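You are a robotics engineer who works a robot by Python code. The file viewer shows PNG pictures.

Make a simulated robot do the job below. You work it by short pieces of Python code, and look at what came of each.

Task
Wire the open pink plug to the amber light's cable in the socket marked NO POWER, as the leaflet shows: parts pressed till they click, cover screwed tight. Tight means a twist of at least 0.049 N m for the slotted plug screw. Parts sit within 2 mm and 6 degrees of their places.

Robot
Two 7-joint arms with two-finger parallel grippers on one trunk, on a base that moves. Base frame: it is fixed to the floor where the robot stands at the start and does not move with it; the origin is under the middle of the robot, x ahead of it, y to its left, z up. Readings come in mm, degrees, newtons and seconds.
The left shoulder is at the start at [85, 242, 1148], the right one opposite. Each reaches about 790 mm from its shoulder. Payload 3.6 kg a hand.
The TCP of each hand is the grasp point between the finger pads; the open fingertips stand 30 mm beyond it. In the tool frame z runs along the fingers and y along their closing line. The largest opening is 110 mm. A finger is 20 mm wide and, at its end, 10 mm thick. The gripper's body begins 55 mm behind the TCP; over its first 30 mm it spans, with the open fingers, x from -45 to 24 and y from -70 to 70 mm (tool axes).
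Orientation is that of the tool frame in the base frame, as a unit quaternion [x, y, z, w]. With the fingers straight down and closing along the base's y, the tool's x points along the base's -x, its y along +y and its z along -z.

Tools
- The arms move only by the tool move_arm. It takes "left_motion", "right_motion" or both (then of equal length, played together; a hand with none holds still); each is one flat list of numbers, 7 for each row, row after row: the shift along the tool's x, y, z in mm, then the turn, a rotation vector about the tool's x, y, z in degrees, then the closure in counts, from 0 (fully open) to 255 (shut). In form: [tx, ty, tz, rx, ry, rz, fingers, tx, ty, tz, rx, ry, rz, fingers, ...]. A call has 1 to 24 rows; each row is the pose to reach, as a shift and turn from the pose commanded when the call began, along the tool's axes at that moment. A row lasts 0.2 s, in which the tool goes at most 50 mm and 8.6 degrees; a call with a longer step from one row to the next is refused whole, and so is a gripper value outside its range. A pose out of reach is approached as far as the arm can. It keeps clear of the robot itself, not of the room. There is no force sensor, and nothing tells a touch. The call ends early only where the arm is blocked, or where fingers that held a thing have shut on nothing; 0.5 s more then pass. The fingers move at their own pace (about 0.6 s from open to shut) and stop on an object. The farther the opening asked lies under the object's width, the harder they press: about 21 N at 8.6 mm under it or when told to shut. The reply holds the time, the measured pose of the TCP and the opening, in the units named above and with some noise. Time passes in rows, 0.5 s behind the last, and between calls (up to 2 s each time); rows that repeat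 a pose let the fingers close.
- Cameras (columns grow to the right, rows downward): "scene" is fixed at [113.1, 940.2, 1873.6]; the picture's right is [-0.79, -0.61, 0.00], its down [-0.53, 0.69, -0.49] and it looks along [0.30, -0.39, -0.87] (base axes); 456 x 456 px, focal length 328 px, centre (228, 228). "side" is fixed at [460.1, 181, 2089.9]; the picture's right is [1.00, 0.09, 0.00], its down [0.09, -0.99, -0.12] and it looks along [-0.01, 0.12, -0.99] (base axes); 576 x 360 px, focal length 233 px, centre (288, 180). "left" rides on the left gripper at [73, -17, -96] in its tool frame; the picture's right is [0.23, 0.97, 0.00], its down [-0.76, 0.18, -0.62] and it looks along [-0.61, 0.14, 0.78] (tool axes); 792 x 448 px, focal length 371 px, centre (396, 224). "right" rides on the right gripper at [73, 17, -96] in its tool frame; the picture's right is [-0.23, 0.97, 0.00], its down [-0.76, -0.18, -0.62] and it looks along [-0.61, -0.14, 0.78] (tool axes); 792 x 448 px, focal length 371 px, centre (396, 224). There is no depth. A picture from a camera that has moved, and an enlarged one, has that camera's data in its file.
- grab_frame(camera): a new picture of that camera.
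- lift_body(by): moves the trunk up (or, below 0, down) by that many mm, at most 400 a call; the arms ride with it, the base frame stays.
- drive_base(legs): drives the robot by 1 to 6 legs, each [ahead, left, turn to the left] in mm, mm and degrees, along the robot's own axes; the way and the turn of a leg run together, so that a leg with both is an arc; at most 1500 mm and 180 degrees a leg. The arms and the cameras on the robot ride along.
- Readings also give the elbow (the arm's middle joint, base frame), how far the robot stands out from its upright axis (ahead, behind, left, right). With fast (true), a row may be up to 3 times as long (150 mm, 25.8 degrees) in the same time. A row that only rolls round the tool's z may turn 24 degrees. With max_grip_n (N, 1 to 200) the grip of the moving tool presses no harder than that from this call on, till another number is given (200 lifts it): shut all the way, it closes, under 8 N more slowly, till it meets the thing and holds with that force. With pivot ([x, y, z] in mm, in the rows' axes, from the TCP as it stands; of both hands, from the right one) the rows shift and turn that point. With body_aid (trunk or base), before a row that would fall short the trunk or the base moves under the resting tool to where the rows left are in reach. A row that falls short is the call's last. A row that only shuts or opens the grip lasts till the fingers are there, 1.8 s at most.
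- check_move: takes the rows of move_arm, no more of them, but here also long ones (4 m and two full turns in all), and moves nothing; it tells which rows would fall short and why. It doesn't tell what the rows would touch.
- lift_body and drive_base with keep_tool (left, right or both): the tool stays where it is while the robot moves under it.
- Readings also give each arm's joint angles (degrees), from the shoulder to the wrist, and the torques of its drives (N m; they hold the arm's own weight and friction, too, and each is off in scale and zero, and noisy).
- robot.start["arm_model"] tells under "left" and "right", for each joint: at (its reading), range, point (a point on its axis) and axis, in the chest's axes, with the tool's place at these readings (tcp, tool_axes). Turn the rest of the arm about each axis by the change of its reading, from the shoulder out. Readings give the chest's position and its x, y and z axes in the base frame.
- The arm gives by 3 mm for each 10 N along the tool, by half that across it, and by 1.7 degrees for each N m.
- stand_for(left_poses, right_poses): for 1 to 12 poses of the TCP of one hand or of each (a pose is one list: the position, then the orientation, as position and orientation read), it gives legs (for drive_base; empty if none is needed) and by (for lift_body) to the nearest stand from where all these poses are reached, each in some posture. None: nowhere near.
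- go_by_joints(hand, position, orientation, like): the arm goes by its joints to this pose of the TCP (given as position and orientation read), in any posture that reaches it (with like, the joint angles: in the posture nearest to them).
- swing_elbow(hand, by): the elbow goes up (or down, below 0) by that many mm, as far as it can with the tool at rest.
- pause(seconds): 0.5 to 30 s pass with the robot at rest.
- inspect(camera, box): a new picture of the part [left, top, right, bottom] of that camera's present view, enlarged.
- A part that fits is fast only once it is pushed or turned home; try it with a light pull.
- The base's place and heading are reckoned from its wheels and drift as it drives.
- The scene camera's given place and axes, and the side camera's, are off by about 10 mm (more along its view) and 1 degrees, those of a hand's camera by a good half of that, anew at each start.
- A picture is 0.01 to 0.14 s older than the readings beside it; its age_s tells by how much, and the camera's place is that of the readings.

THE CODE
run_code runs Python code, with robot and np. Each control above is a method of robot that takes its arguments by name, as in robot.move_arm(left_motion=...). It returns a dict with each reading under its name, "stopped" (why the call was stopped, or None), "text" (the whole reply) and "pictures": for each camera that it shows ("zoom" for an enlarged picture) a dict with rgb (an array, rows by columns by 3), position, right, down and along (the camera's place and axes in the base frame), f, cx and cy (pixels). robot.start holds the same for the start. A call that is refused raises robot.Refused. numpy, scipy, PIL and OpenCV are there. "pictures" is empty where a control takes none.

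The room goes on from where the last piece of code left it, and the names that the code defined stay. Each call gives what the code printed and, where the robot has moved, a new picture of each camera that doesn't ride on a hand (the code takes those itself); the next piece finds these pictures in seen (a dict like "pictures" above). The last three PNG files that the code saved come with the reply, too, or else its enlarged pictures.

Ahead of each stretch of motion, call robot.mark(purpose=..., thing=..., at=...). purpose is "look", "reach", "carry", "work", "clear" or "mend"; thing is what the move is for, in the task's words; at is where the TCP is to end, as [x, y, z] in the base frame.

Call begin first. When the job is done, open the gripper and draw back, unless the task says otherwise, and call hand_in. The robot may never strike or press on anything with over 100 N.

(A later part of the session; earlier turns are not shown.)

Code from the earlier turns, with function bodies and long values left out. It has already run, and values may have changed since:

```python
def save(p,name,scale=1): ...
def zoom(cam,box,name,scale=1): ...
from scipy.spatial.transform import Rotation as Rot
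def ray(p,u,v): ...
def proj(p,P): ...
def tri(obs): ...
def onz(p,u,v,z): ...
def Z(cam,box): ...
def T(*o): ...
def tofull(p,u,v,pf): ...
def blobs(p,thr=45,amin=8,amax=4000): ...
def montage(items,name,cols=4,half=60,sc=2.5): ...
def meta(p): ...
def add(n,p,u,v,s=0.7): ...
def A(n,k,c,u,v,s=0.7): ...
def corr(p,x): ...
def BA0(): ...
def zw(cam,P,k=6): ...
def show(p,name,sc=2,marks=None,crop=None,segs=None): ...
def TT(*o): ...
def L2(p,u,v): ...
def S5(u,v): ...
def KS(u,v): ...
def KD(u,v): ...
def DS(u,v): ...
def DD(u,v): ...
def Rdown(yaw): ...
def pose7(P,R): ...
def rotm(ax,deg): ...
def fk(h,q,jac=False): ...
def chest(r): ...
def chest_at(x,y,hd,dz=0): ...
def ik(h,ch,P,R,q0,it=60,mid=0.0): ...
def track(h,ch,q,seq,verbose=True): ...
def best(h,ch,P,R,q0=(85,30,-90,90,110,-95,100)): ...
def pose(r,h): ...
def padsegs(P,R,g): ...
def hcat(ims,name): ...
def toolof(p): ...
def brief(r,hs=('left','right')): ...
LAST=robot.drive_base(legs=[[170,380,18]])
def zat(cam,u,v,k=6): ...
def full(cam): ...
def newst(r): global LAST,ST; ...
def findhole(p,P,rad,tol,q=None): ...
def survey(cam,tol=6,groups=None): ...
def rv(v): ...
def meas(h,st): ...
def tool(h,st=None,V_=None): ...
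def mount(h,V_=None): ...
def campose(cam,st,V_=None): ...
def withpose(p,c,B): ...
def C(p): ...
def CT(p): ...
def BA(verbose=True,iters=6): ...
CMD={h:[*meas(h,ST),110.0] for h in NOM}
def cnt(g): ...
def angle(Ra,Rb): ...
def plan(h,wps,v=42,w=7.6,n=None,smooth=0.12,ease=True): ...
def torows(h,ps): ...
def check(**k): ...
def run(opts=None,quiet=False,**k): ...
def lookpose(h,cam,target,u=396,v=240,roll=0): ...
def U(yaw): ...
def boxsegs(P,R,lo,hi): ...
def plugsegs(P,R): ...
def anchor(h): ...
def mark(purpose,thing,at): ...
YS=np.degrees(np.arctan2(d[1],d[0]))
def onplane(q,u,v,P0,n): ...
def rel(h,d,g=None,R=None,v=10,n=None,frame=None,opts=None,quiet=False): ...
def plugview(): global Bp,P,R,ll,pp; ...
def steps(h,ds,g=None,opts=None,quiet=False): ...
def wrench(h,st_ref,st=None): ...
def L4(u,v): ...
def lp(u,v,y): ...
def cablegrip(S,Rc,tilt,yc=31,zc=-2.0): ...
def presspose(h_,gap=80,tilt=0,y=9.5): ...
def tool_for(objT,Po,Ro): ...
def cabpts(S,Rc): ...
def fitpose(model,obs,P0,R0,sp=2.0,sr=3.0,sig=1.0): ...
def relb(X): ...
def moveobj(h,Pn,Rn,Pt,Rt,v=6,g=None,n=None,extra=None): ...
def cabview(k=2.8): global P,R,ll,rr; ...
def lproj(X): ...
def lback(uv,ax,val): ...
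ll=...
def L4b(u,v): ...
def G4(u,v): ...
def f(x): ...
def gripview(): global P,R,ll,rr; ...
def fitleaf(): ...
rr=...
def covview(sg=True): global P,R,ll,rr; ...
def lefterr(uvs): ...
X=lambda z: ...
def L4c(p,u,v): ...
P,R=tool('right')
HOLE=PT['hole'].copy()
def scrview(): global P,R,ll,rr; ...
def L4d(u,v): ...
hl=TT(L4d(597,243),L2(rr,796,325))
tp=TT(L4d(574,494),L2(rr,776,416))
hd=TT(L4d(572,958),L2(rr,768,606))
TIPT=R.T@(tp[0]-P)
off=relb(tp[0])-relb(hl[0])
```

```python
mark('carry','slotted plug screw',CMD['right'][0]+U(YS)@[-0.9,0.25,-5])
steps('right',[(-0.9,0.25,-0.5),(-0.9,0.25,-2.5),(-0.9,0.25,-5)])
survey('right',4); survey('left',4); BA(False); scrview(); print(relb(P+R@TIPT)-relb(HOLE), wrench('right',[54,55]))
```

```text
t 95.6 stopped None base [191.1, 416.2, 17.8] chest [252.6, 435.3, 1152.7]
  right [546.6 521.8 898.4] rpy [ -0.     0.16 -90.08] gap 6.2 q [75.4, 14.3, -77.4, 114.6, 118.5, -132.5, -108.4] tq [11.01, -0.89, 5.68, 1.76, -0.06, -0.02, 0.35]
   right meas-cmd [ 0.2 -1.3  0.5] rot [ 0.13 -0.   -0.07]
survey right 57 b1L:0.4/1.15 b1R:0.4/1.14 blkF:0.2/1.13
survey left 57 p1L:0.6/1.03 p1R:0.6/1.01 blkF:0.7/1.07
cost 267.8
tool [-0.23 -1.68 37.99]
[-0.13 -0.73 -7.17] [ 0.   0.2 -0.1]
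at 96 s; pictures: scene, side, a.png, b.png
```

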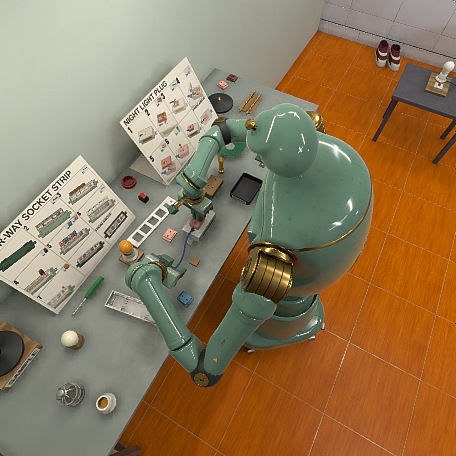

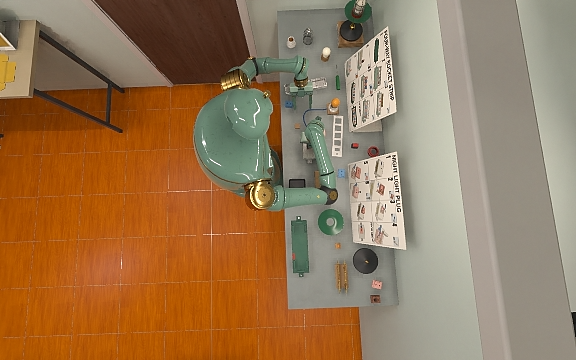

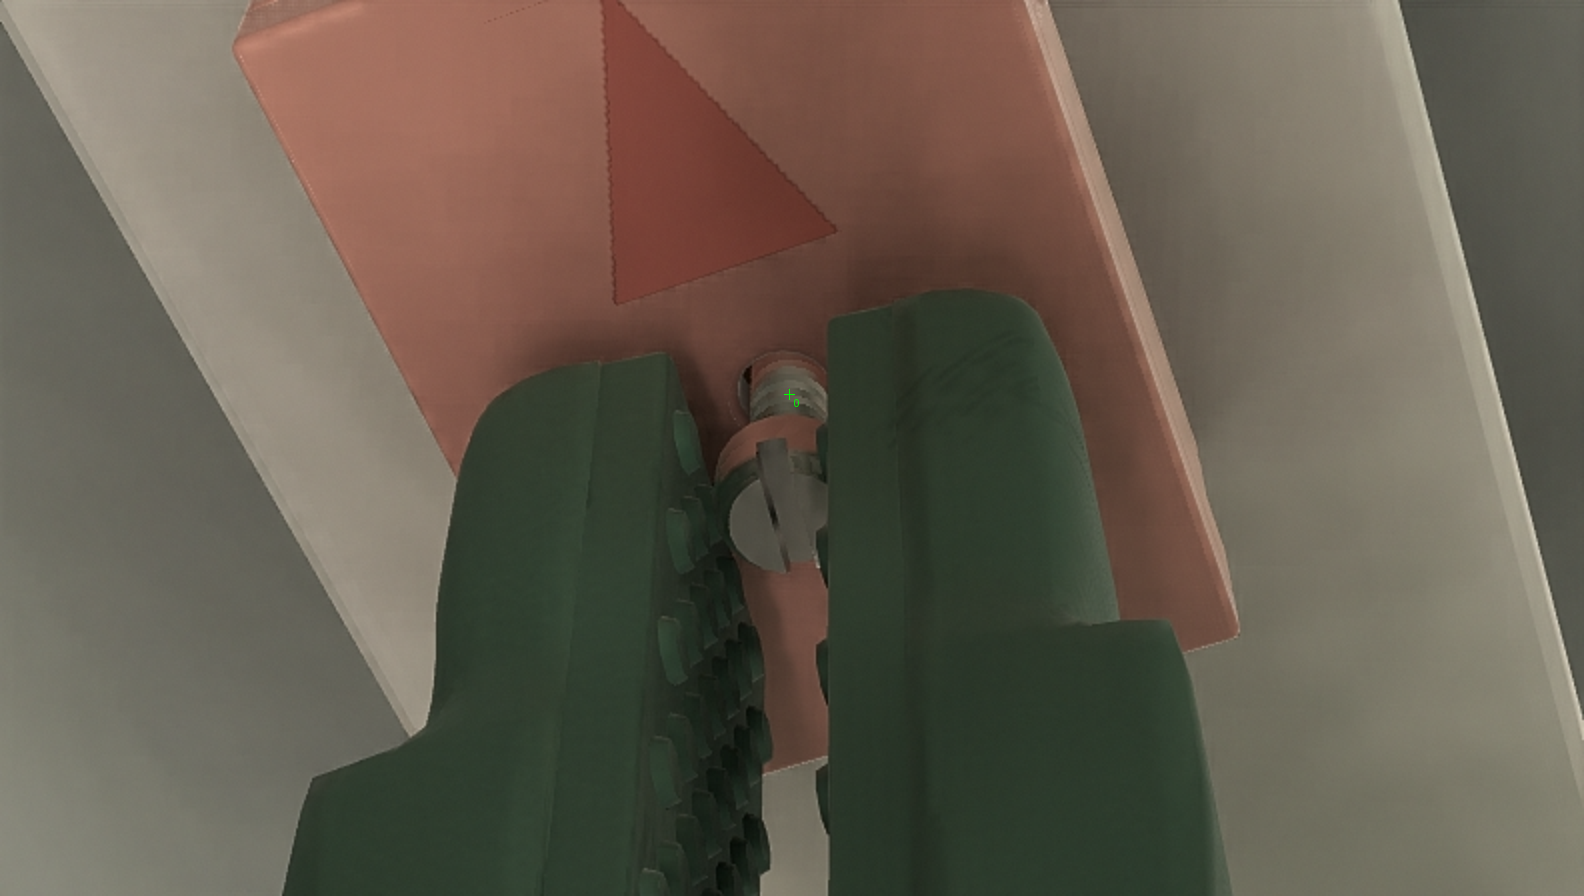

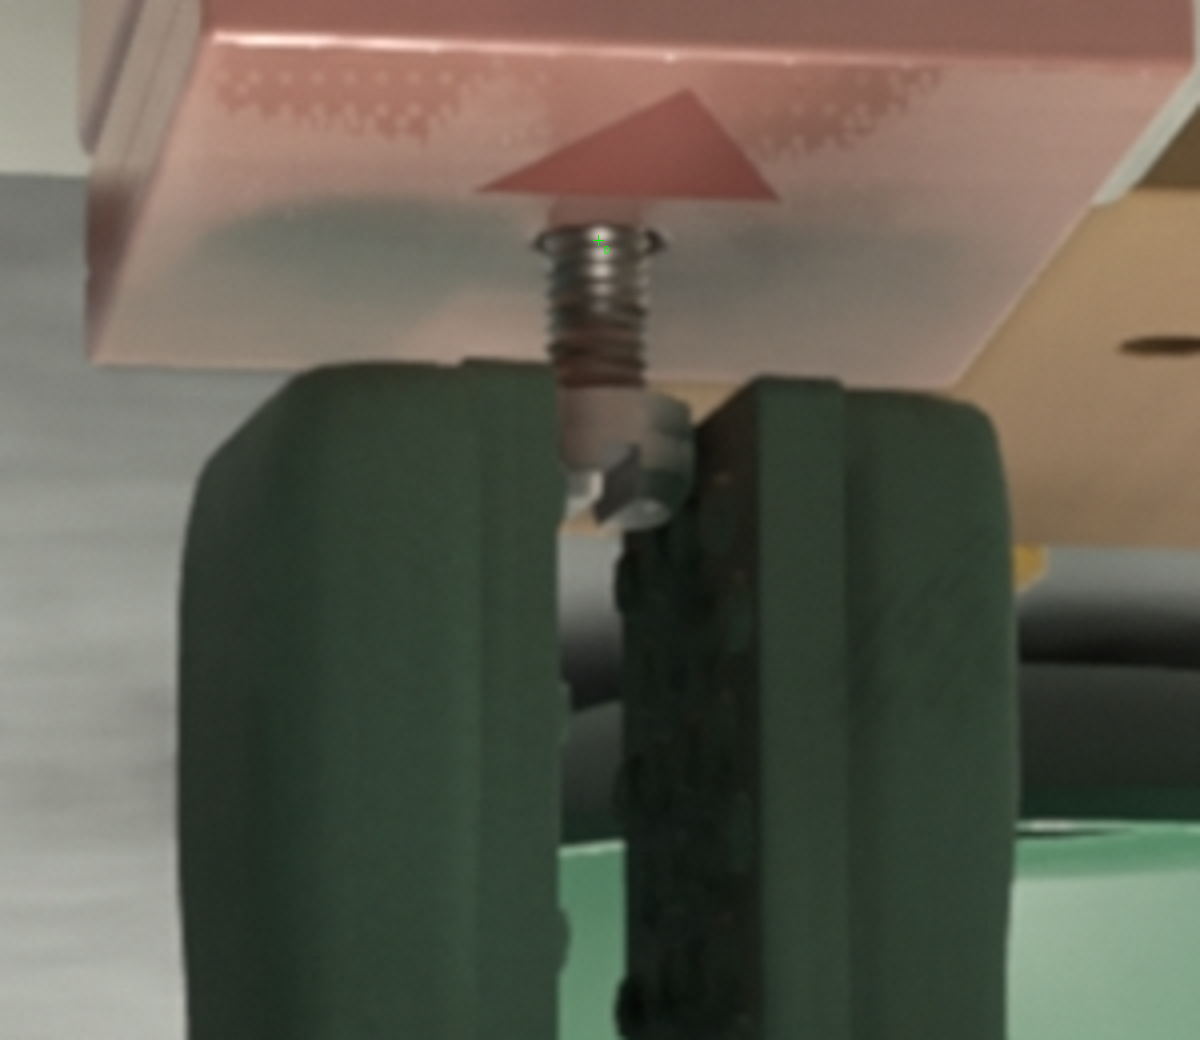

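```python
mark('carry','slotted plug screw',CMD['right'][0]+U(YS)@[-0.1,0.7,-3.5])
steps('right',[(-0.1,0.7,-0.5),(-0.1,0.7,-2),(-0.1,0.7,-3.5)])
survey('right',4); survey('left',4); BA(False); scrview(); print(relb(P+R@TIPT)-relb(HOLE), wrench('right',[54,55,57]))
```

```text
t 96.5 stopped None base [191.1, 416.1, 17.8] chest [252.4, 435.1, 1152.7]
  right [544.5 522.7 894.7] rpy [ -0.08   0.08 -90.08] gap 6.2 q [74.8, 14.1, -77.4, 114.2, 117.8, -132.5, -108.8] tq [11.43, -2.06, 6.12, 1.62, -0.44, -0.23, 0.31]
   right meas-cmd [-0.3 -0.7  0.8] rot [ 0.06  0.01 -0.02]
survey right 58 b1L:0.3/1.16 b1R:0.3/1.15
survey left 58 p1L:0.6/1.03 p1R:0.6/1.01 blkF:0.7/1.00
cost 269.3
tool [-0.77 -0.52 34.43]
[ -0.68   0.4  -10.73] [1.4 2.5 0.2]
at 97 s; pictures: scene, side, a.png, b.png
```

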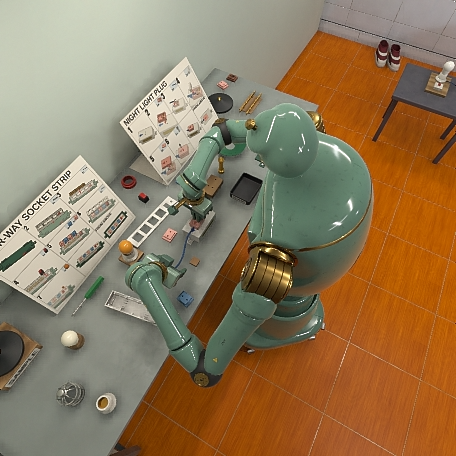

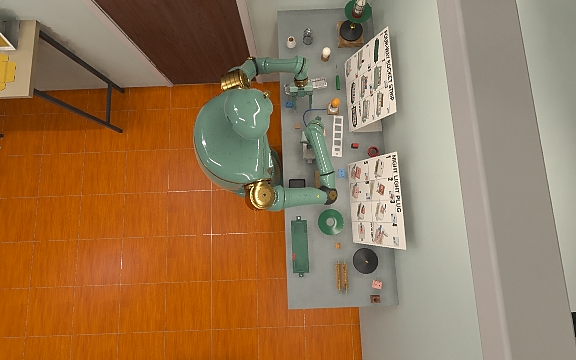

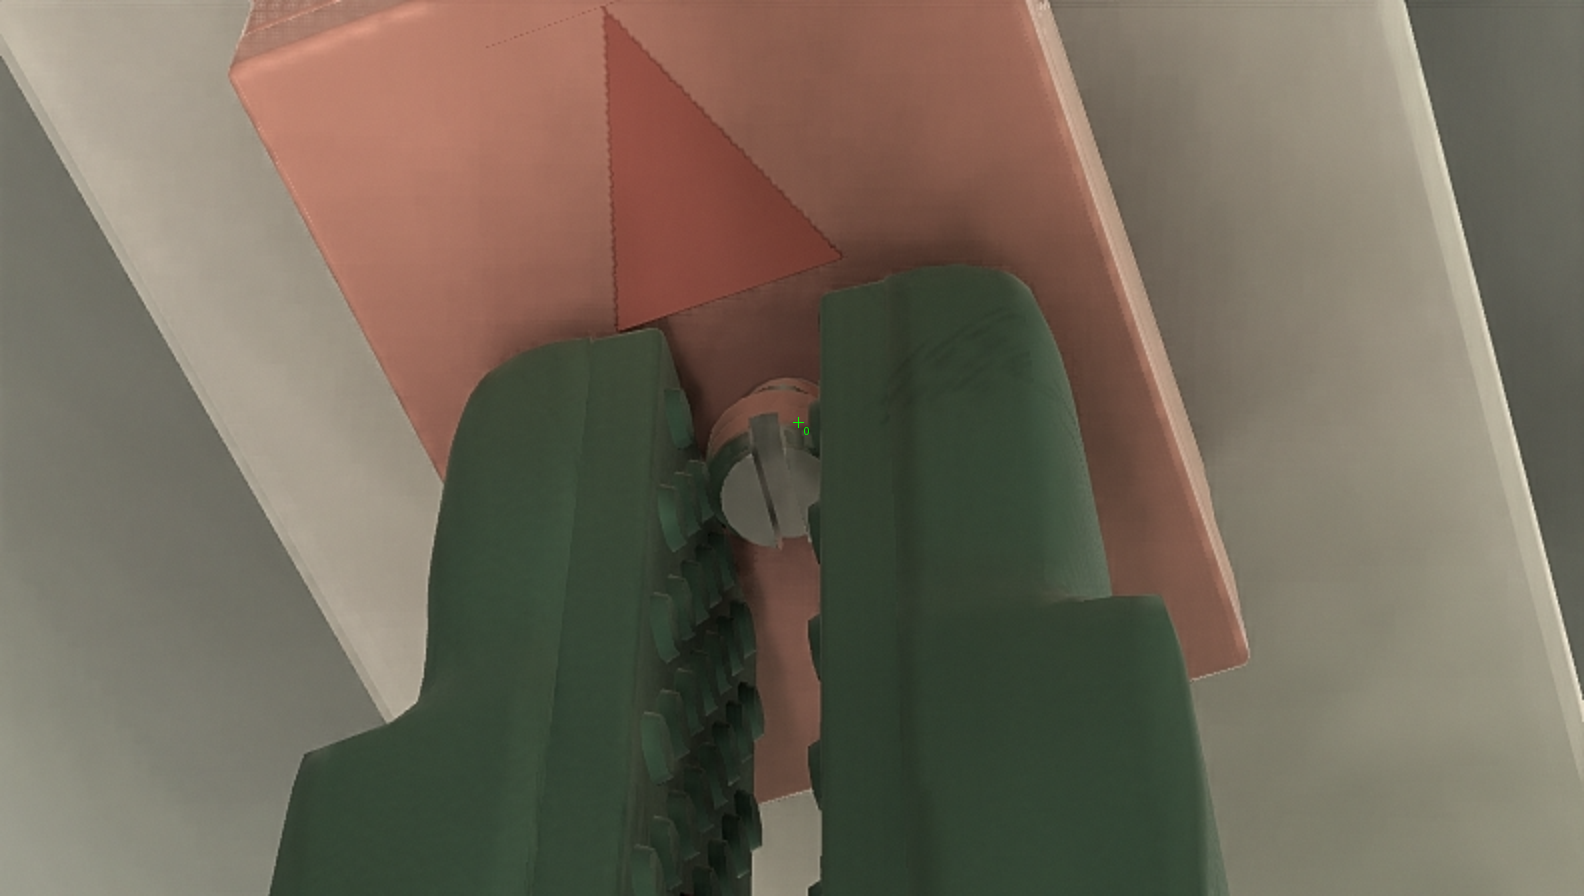

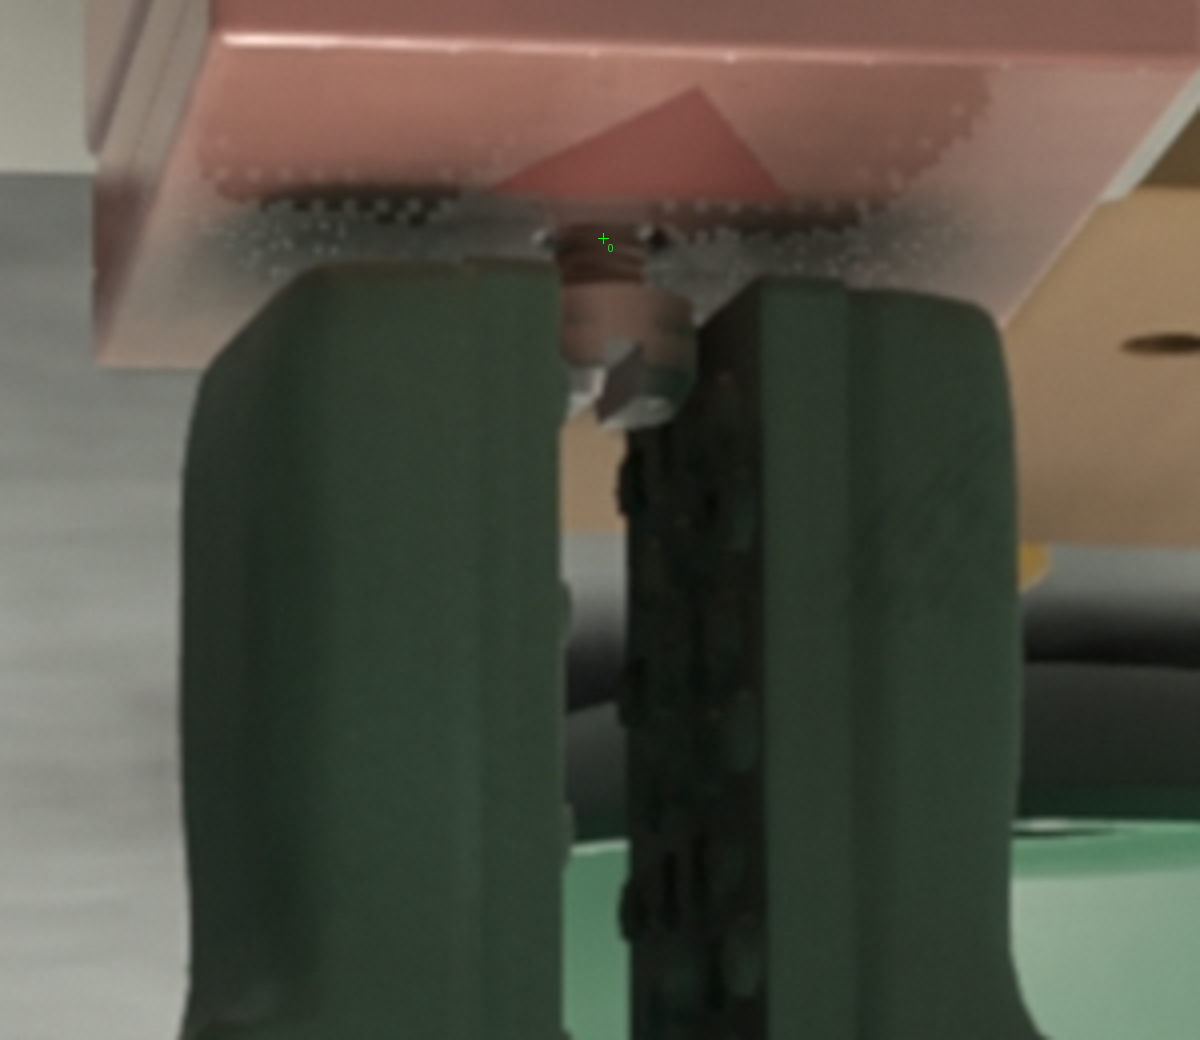

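```python
mark('work','slotted plug screw',CMD['right'][0]+U(YS)@[0.15,0,-1.8])
steps('right',[(0.15,0,-0.9),(0.15,0,-1.8)])
survey('right',4); survey('left',4); BA(False); scrview(); print(relb(P+R@TIPT)-relb(HOLE), wrench('right',[54,55,57]))
```

```text
t 97.0 stopped None base [191.1, 416.1, 17.8] chest [252.3, 435.0, 1152.8]
  right [544.4 522.7 894.6] rpy [  0.     0.   -90.08] gap 6.2 q [74.8, 14.1, -77.4, 114.2, 117.7, -132.5, -108.8] tq [9.54, -1.19, 5.0, 0.92, -0.49, -0.07, 0.32]
   right meas-cmd [-0.5 -0.8  2.5] rot [ 0.06 -0.05 -0.01]
survey right 59 b1L:0.4/1.17 b1R:0.4/1.15
survey left 59 p1L:0.5/1.03 p1R:0.5/1.01 blkF:0.7/0.96
cost 270.7
tool [-0.8  -0.5  34.29]
[ -0.68   0.41 -10.87] [ 1.2  3.5 -5.6]
at 97 s; pictures: scene, side, a.png, b.png
```

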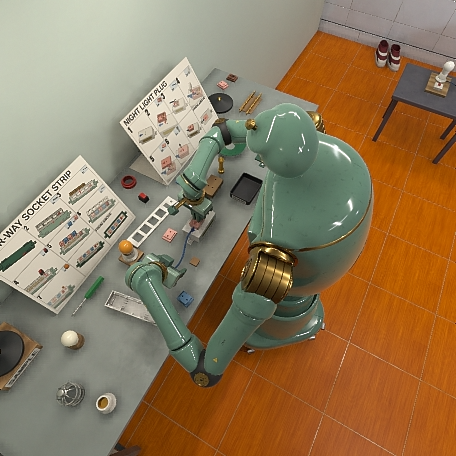

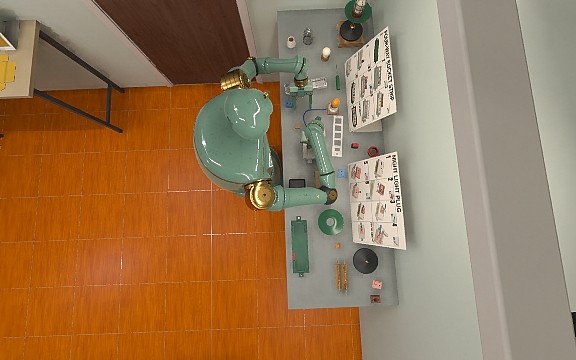

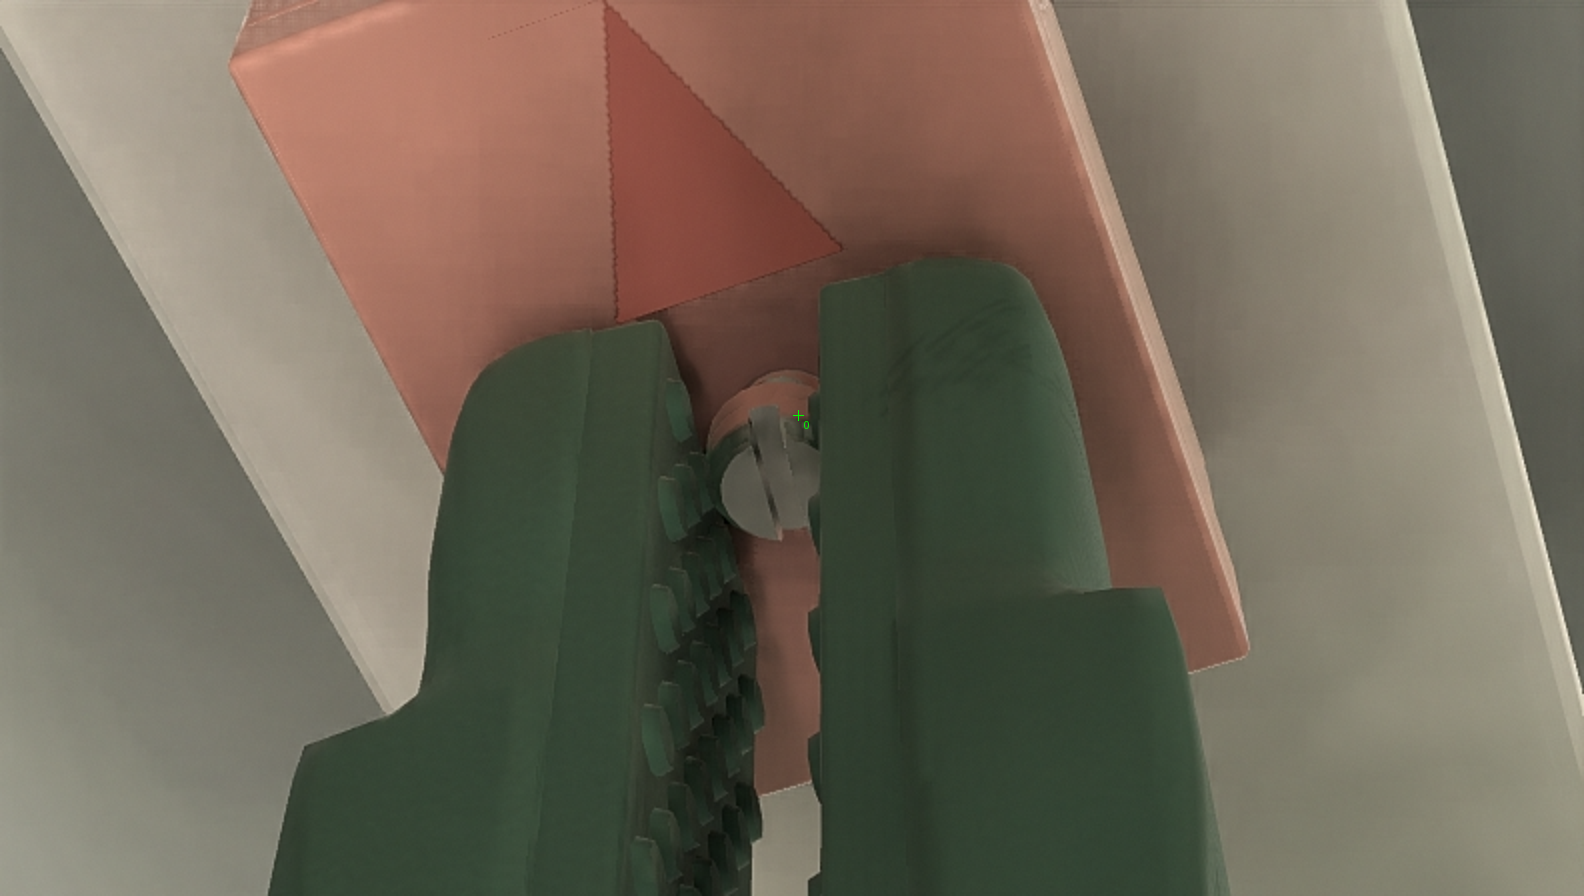

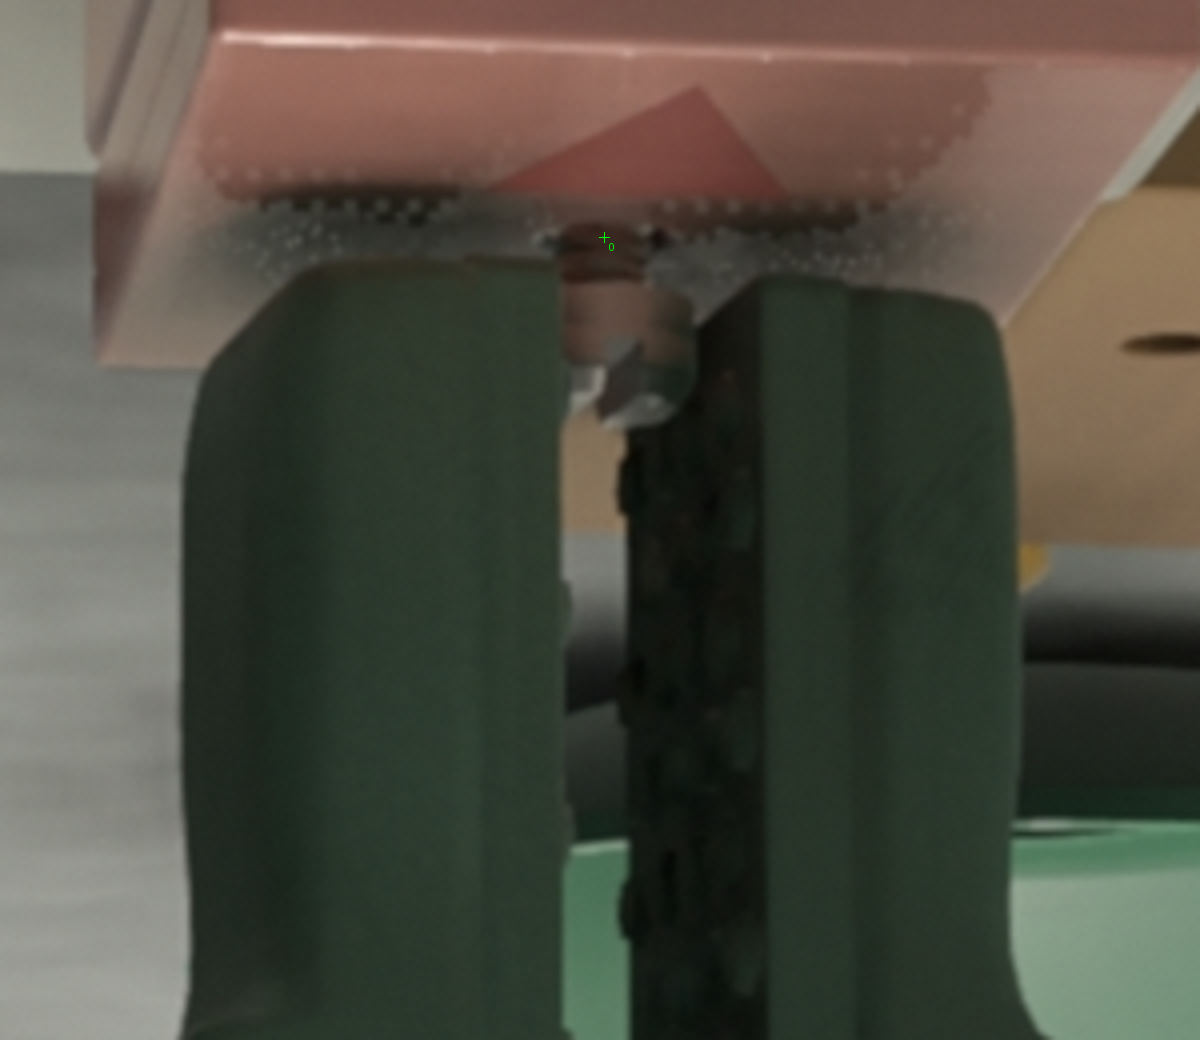

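```python
def spin(h,deg,piv,dz=0,step=22.5,g=None):
    # clockwise seen from above (tool z down) = +deg about tool z, about tool point piv
    P0,R0,g0=CMD[h]; piv=np.array(piv,float); n=int(np.ceil(abs(deg)/step)); out=[]
    for i in range(1,n+1):
        s=i/n; Rz=Rot.from_rotvec([0,0,np.radians(deg*s)]).as_matrix()
        out.append((P0+R0@(piv-Rz@piv+[0,0,dz*s]),R0@Rz,g0 if g is None else g))
    return out
ps=spin('right',270,[0.8,-0.1,0],0.5)
try: check(right=ps)
except Exception as e: print(e)
print(np.array(torows('right',ps)).reshape(-1,7).round(2))
```

```text
check: 12 rows right hand would fall short: row 9, 10, 11, 12 (row 9: joint 6, 7 at its end (1 is at the shoulder); short by 2.0 mm and 76.0 degrees; another posture of the arm reaches the last pose; with body_aid the robot looks for a place from which the rows are in reach)
[[   0.02   -0.31    0.04    0.      0.     22.5   255.  ]
 [   0.16   -0.6     0.08    0.      0.     45.    255.  ]
 [   0.4    -0.8     0.12    0.      0.     67.5   255.  ]
 [   0.7    -0.9     0.17    0.      0.     90.    255.  ]
 [   1.01   -0.88    0.21    0.      0.    112.5   255.  ]
 [   1.3    -0.74    0.25    0.      0.    135.    255.  ]
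 [   1.5    -0.5     0.29    0.      0.    157.5   255.  ]
 [   1.6    -0.2     0.33    0.      0.    180.    255.  ]
 [   1.58    0.11    0.38   -0.     -0.   -157.5   255.  ]
 [   1.44    0.4     0.42   -0.     -0.   -135.    255.  ]
 [   1.2     0.6     0.46   -0.     -0.   -112.5   255.  ]
 [   0.9     0.7     0.5    -0.     -0.    -90.    255.  ]]
at 97 s; pictures: scene, side
```

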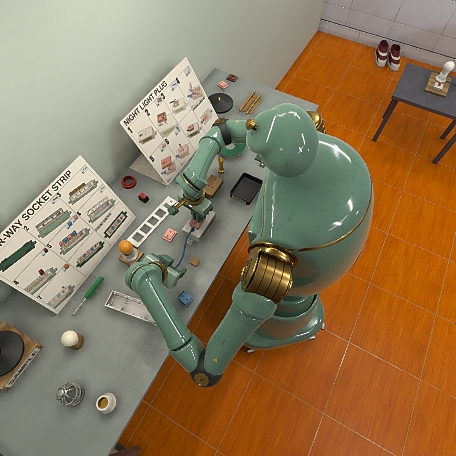

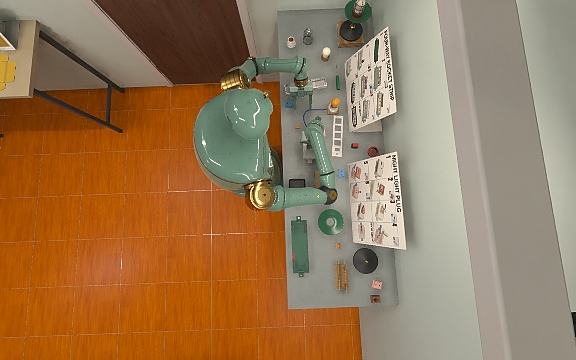

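```python
def torows(h,ps):
    P0,R0,_=CMD[h]; rows=[]; last=np.zeros(3)
    for P,R,g in ps:
        w=Rot.from_matrix(R0.T@R).as_rotvec(degrees=True); a=np.linalg.norm(w)
        if a>1e-6:
            w=min([w/a*(a+360*k) for k in(-1,0,1)],key=lambda x:np.linalg.norm(x-last))
        last=w; rows+=list(R0.T@(P-P0))+list(w)+[cnt(g)]
    return [float(round(x,3)) for x in rows]
check(right=ps)
print(np.array(torows('right',ps)).reshape(-1,7).round(2)[-5:])
print([j['range'] for j in robot.start['arm_model']['right']['joints']] if 'joints' in robot.start['arm_model']['right'] else robot.start['arm_model']['right'])
```

```text
check: 12 rows every row is in reach
[[  1.6   -0.2    0.33   0.     0.   180.   255.  ]
 [  1.58   0.11   0.38   0.     0.   202.5  255.  ]
 [  1.44   0.4    0.42   0.     0.   225.   255.  ]
 [  1.2    0.6    0.46   0.     0.   247.5  255.  ]
 [  0.9    0.7    0.5    0.     0.   270.   255.  ]]
{'at': [128.29, 11.51, -96.73, 113.74, 143.25, -94.27, 126.44], 'range': [[-66.0, 170.0], [-23.0, 147.0], [-147.0, 147.0], [2.0, 144.0], [-164.0, 164.0], [-164.0, 164.0], [-172.0, 172.0]], 'point': [[19.4, -173.9, 0.2], [19.4, -242.0, 0.1], [91.4, -260.6, 57.0], [266.0, -275.9, 190.6], [279.9, -180.3, 187.3], [260.1, 9.9, 144.9], [270.2, 10.0, 90.9]], 'axis': [[0.0, -1.0, -0.0002], [0.62, 0.0002, -0.7846], [0.7688, -0.1996, 0.6075], [-0.5974, 0.1146, 0.7937], [-0.1008, 0.9712, -0.2161], [0.7763, 0.5146, -0.3641], [0.1829, 0.0004, -0.9831]], 'slides': [False, False, False, False, False, False, False], 'tcp': [294.9, 10.0, -41.9], 'tool_axes': [[-0.9831, -0.0001, -0.1829], [-0.0002, 1.0, 0.0003], [0.1829, 0.0004, -0.9831]], 'ax': array([[ 0.   , -1.   , -0.   ],
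       [ 0.62 ,  0.   , -0.785],
       [ 0.769, -0.2  ,  0.608],
       [-0.597,  0.115,  0.794],
       [-0.101,  0.971, -0.216],
       [ 0.776,  0.515, -0.364],
       [ 0.183,  0.   , -0.983]]), 'pt': array([[  19.4, -173.9,    0.2],
       [  19.4, -242. ,    0.1],
       [  91.4, -260.6,   57. ],
       [ 266. , -275.9,  190.6],
       [ 279.9, -180.3,  187.3],
       [ 260.1,    9.9,  144.9],
       [ 270.2,   10. ,   90.9]]), 'lo': array([ -66.,  -23., -147.,    2., -164., -164., -172.]), 'hi': array([170., 147., 147., 144., 164., 164., 172.]), 'R0': array([[-0.983, -0.   ,  0.183],
       [-0.   ,  1.   ,  0.   ],
       [-0.183,  0.   , -0.983]])}
at 97 s; pictures: scene, side
```

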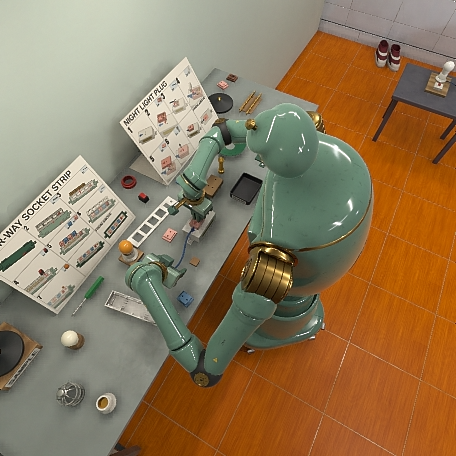

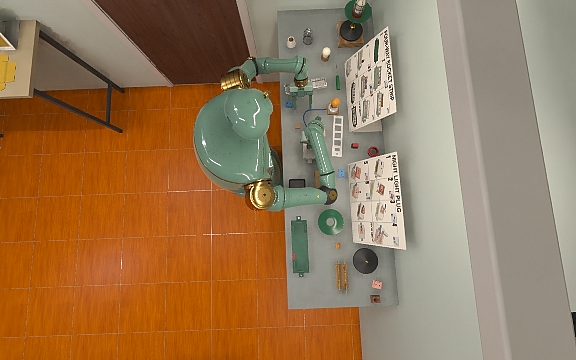

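```python
ps=spin('right',135,[0.8,-0.1,0],0.25,step=20)
mark('work','slotted plug screw',ps[-1][0])
try:
    run(right=ps)
    survey('right',4); survey('left',4); BA(False); scrview(); print(relb(P+R@TIPT)-relb(HOLE), wrench('right',[54,55,57]))
except robot.Refused as e: print('refused',e)
```

```text
t 98.8 stopped None base [191.1, 416.1, 17.8] chest [252.5, 434.9, 1152.4]
  right [545.  524.9 894. ] rpy [ -0.15   0.06 134.82] gap 6.2 q [92.1, 14.9, -94.2, 114.1, 113.5, -106.1, 16.4] tq [11.19, -1.29, 5.77, -0.15, -0.28, 0.09, 0.41]
   right meas-cmd [0.  0.3 2. ] rot [ 0.05 -0.26 -0.14]
survey right 60 p1L:0.3/1.16 p1R:0.3/1.15
survey left 60 p1L:0.5/1.03 p1R:0.5/1.01 blkF:0.7/1.08
cost 272.3
tool [-1.03  1.5  33.69]
[ -0.29   0.85 -11.47] [ 1.1  3.1 -2.3]
at 99 s; pictures: scene, side, a.png, b.png
```

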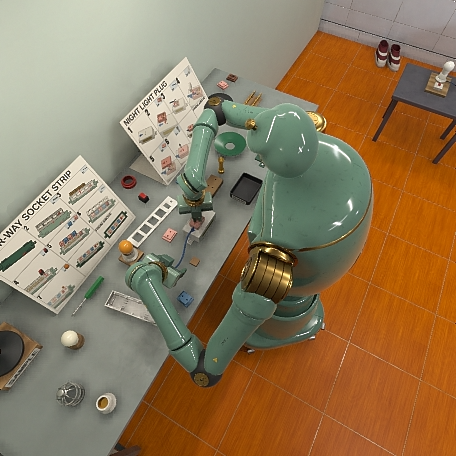

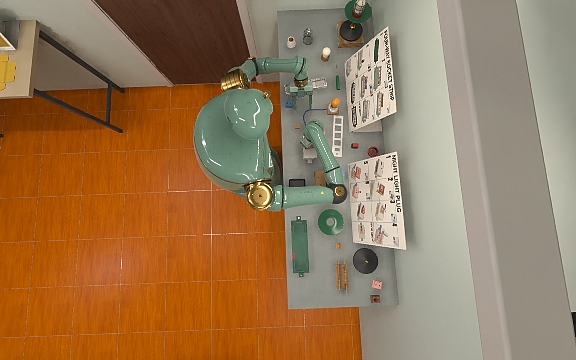

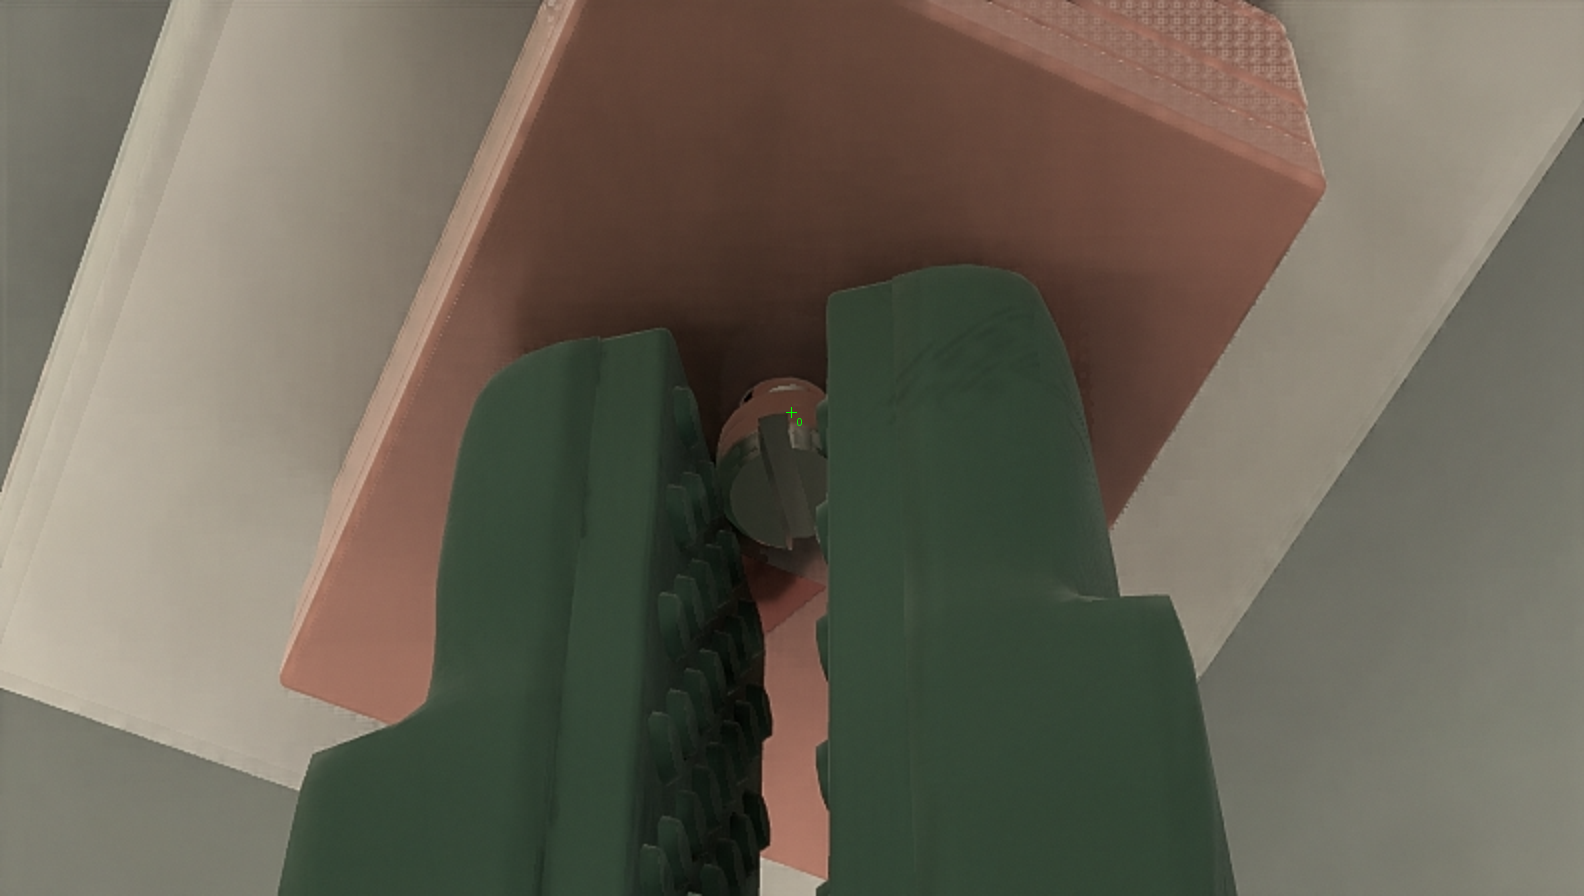

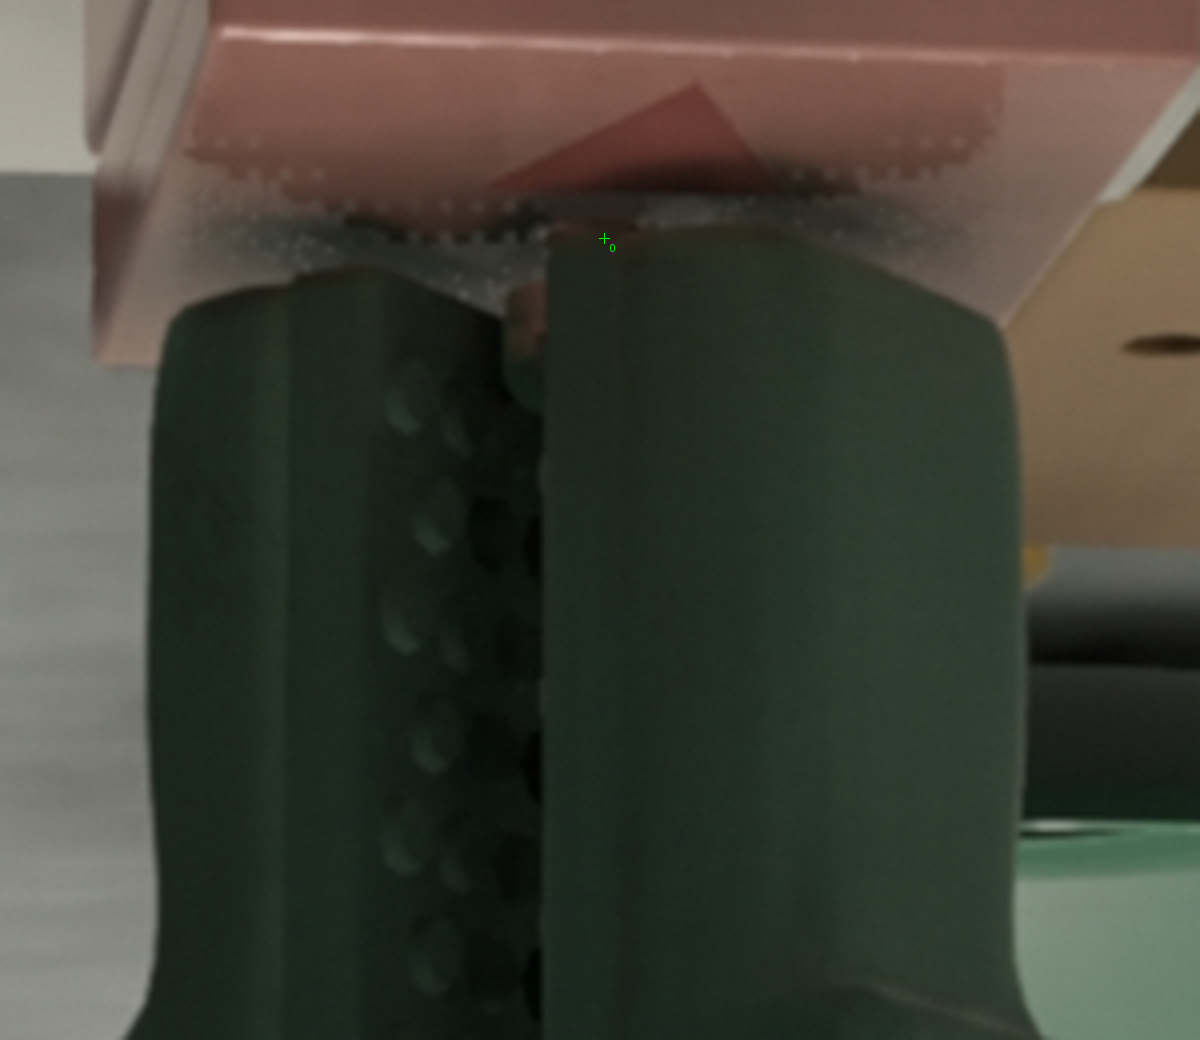

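```python
print({k:v for k,v in LAST.items() if 'elbow' in k})
ps=spin('right',140,[0.75,-0.1,0],0.5,step=20)
if check(right=ps):
    mark('work','slotted plug screw',ps[-1][0])
    run(right=ps)
    survey('right',4); survey('left',4); BA(False); scrview(); print(relb(P+R@TIPT)-relb(HOLE), wrench('right',[54,55,57]))
    print({k:v for k,v in LAST.items() if 'elbow' in k})
```

```text
{'left_elbow': [210.1, 894.8, 930.3], 'right_elbow': [654.5, 256.0, 1102.4]}
check: 7 rows every row is in reach
t 100.7 stopped None base [191.1, 416.1, 17.8] chest [252.1, 435.8, 1152.8]
  right [545.5 523.5 894.5] rpy [ 0.01 -0.23 -5.27] gap 6.2 q [108.1, 11.7, -109.8, 113.8, 113.5, -83.4, 148.2] tq [9.74, 0.37, 5.47, -1.48, -0.5, 0.33, 0.38]
   right meas-cmd [ 0.3 -0.7  3. ] rot [-0.04 -0.26 -0.28]
survey right 61 p1L:0.8/1.17 p1R:0.8/1.16 blkN:0.9/1.15 blkF:1.0/1.18
survey left 61 p1L:0.5/1.03 p1R:0.5/1.00 blkF:0.6/1.00
cost 275.7
tool [ 0.25  0.26 33.55]
[ -0.4    0.38 -11.62] [ 2.3  5.5 -6.1]
{'left_elbow': [211.1, 896.0, 930.5], 'right_elbow': [650.2, 274.4, 1179.5]}
at 101 s; pictures: scene, side, a.png, b.png
```

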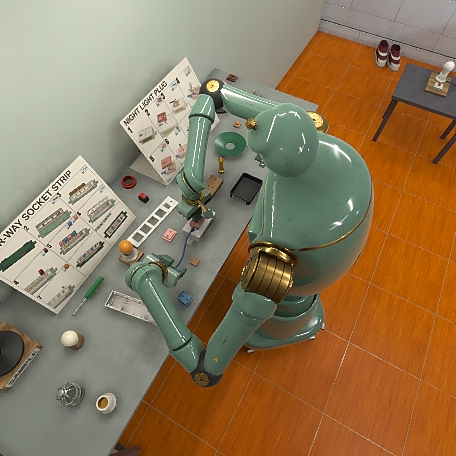

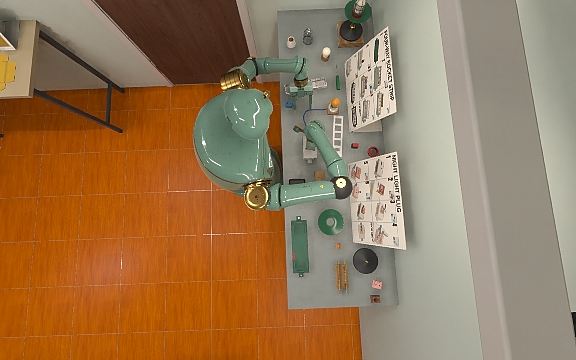

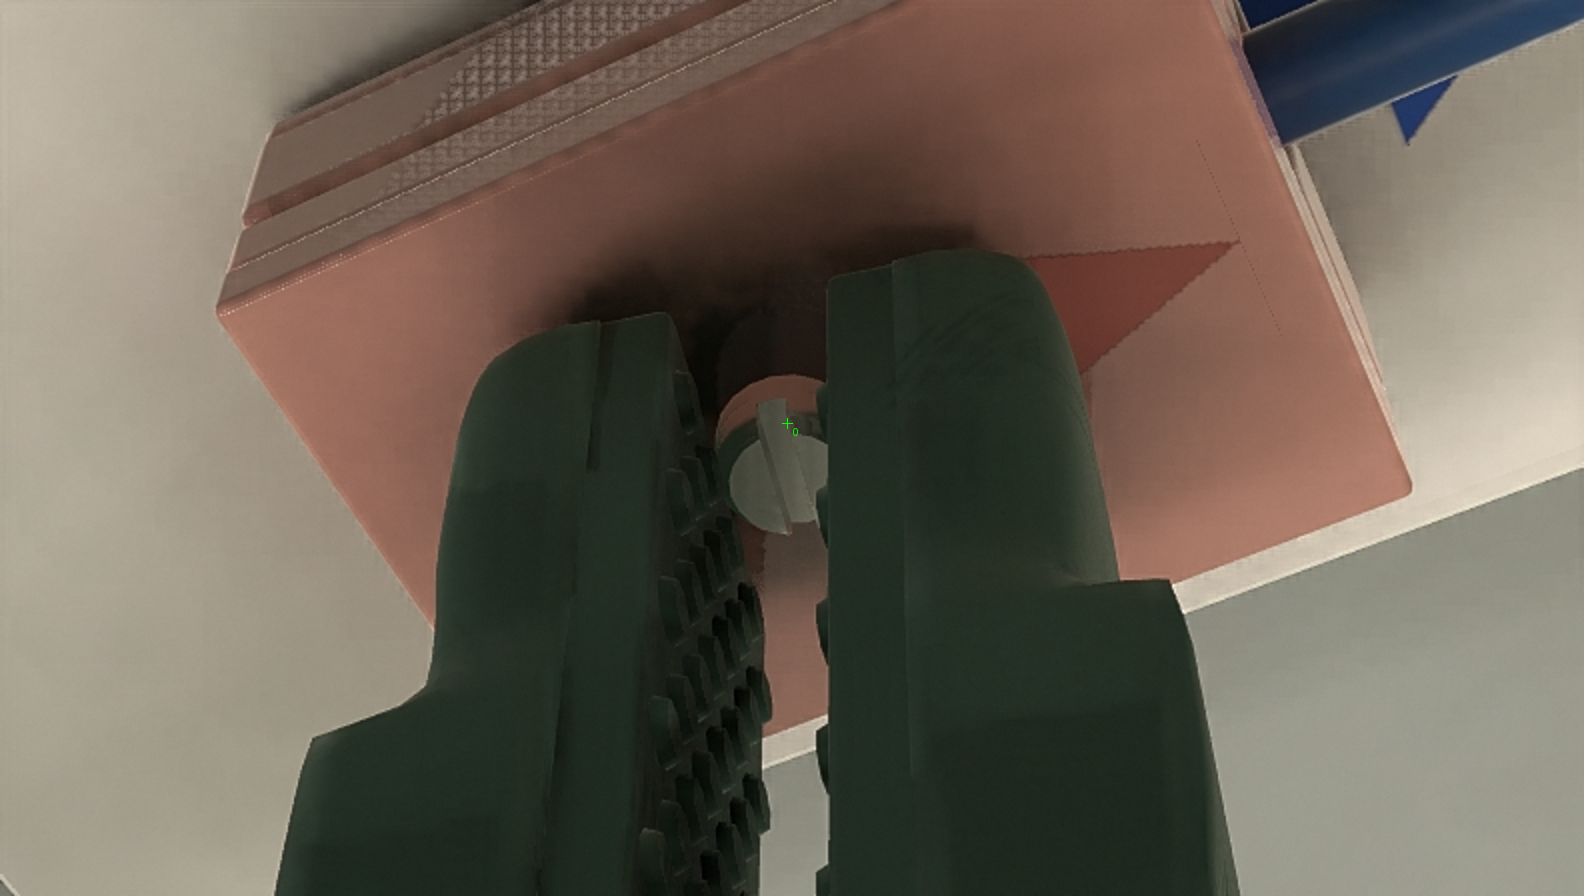

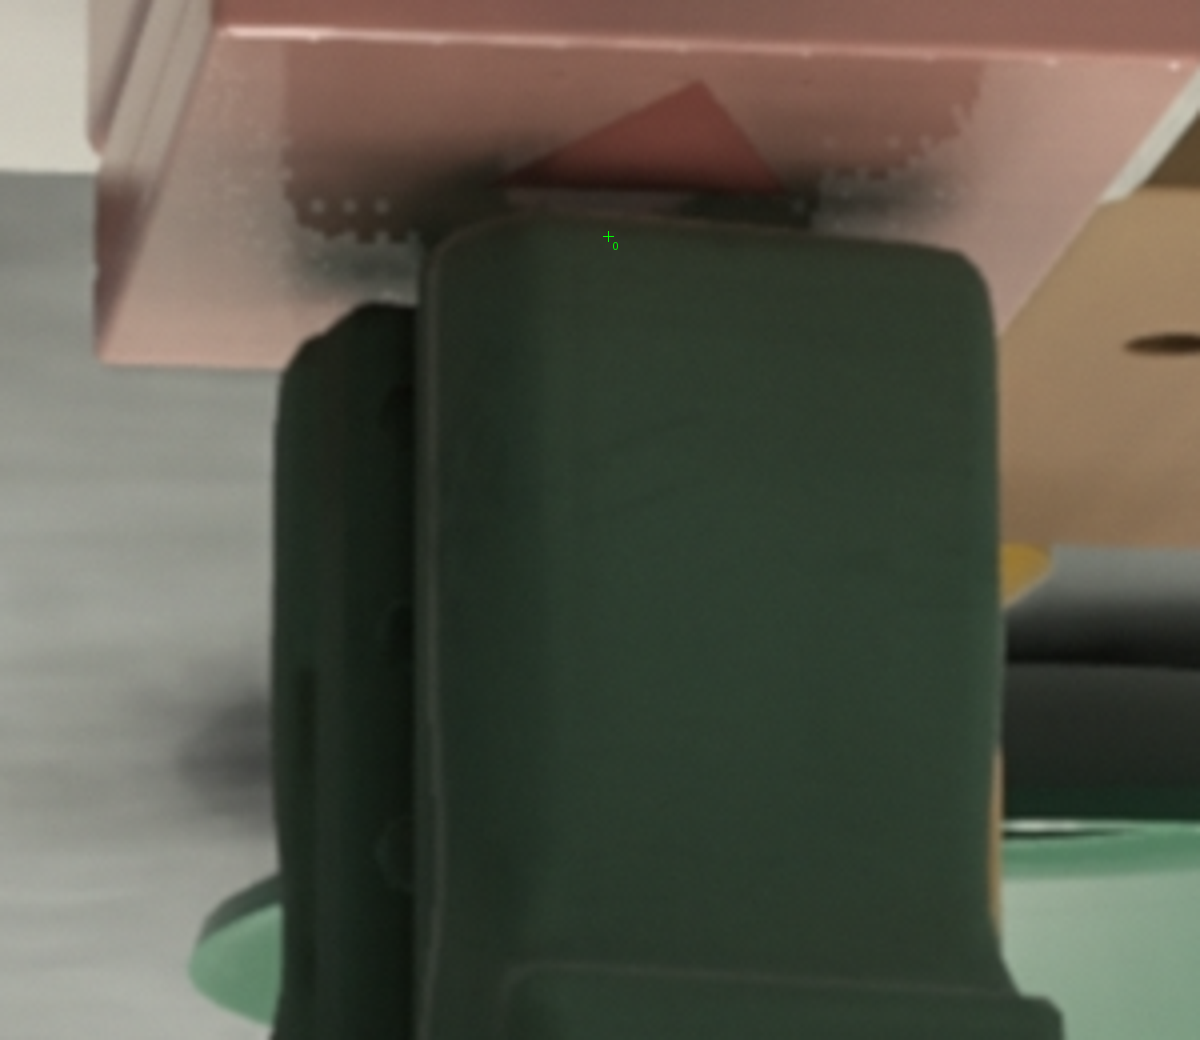

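```python
p1=zat('scene',172,152,6); show(p1,'a.png',2)
p2=zat('side',380,200,4); show(p2,'b.png',2)
p3=zat('scene',88,292,6); show(p3,'c.png',2)
import os; print([f for f in os.listdir('.') if f.endswith('png')])
```

```text
['a.png', 'c.png', 'b.png']
at 101 s; pictures: a.png, b.png, c.png
```

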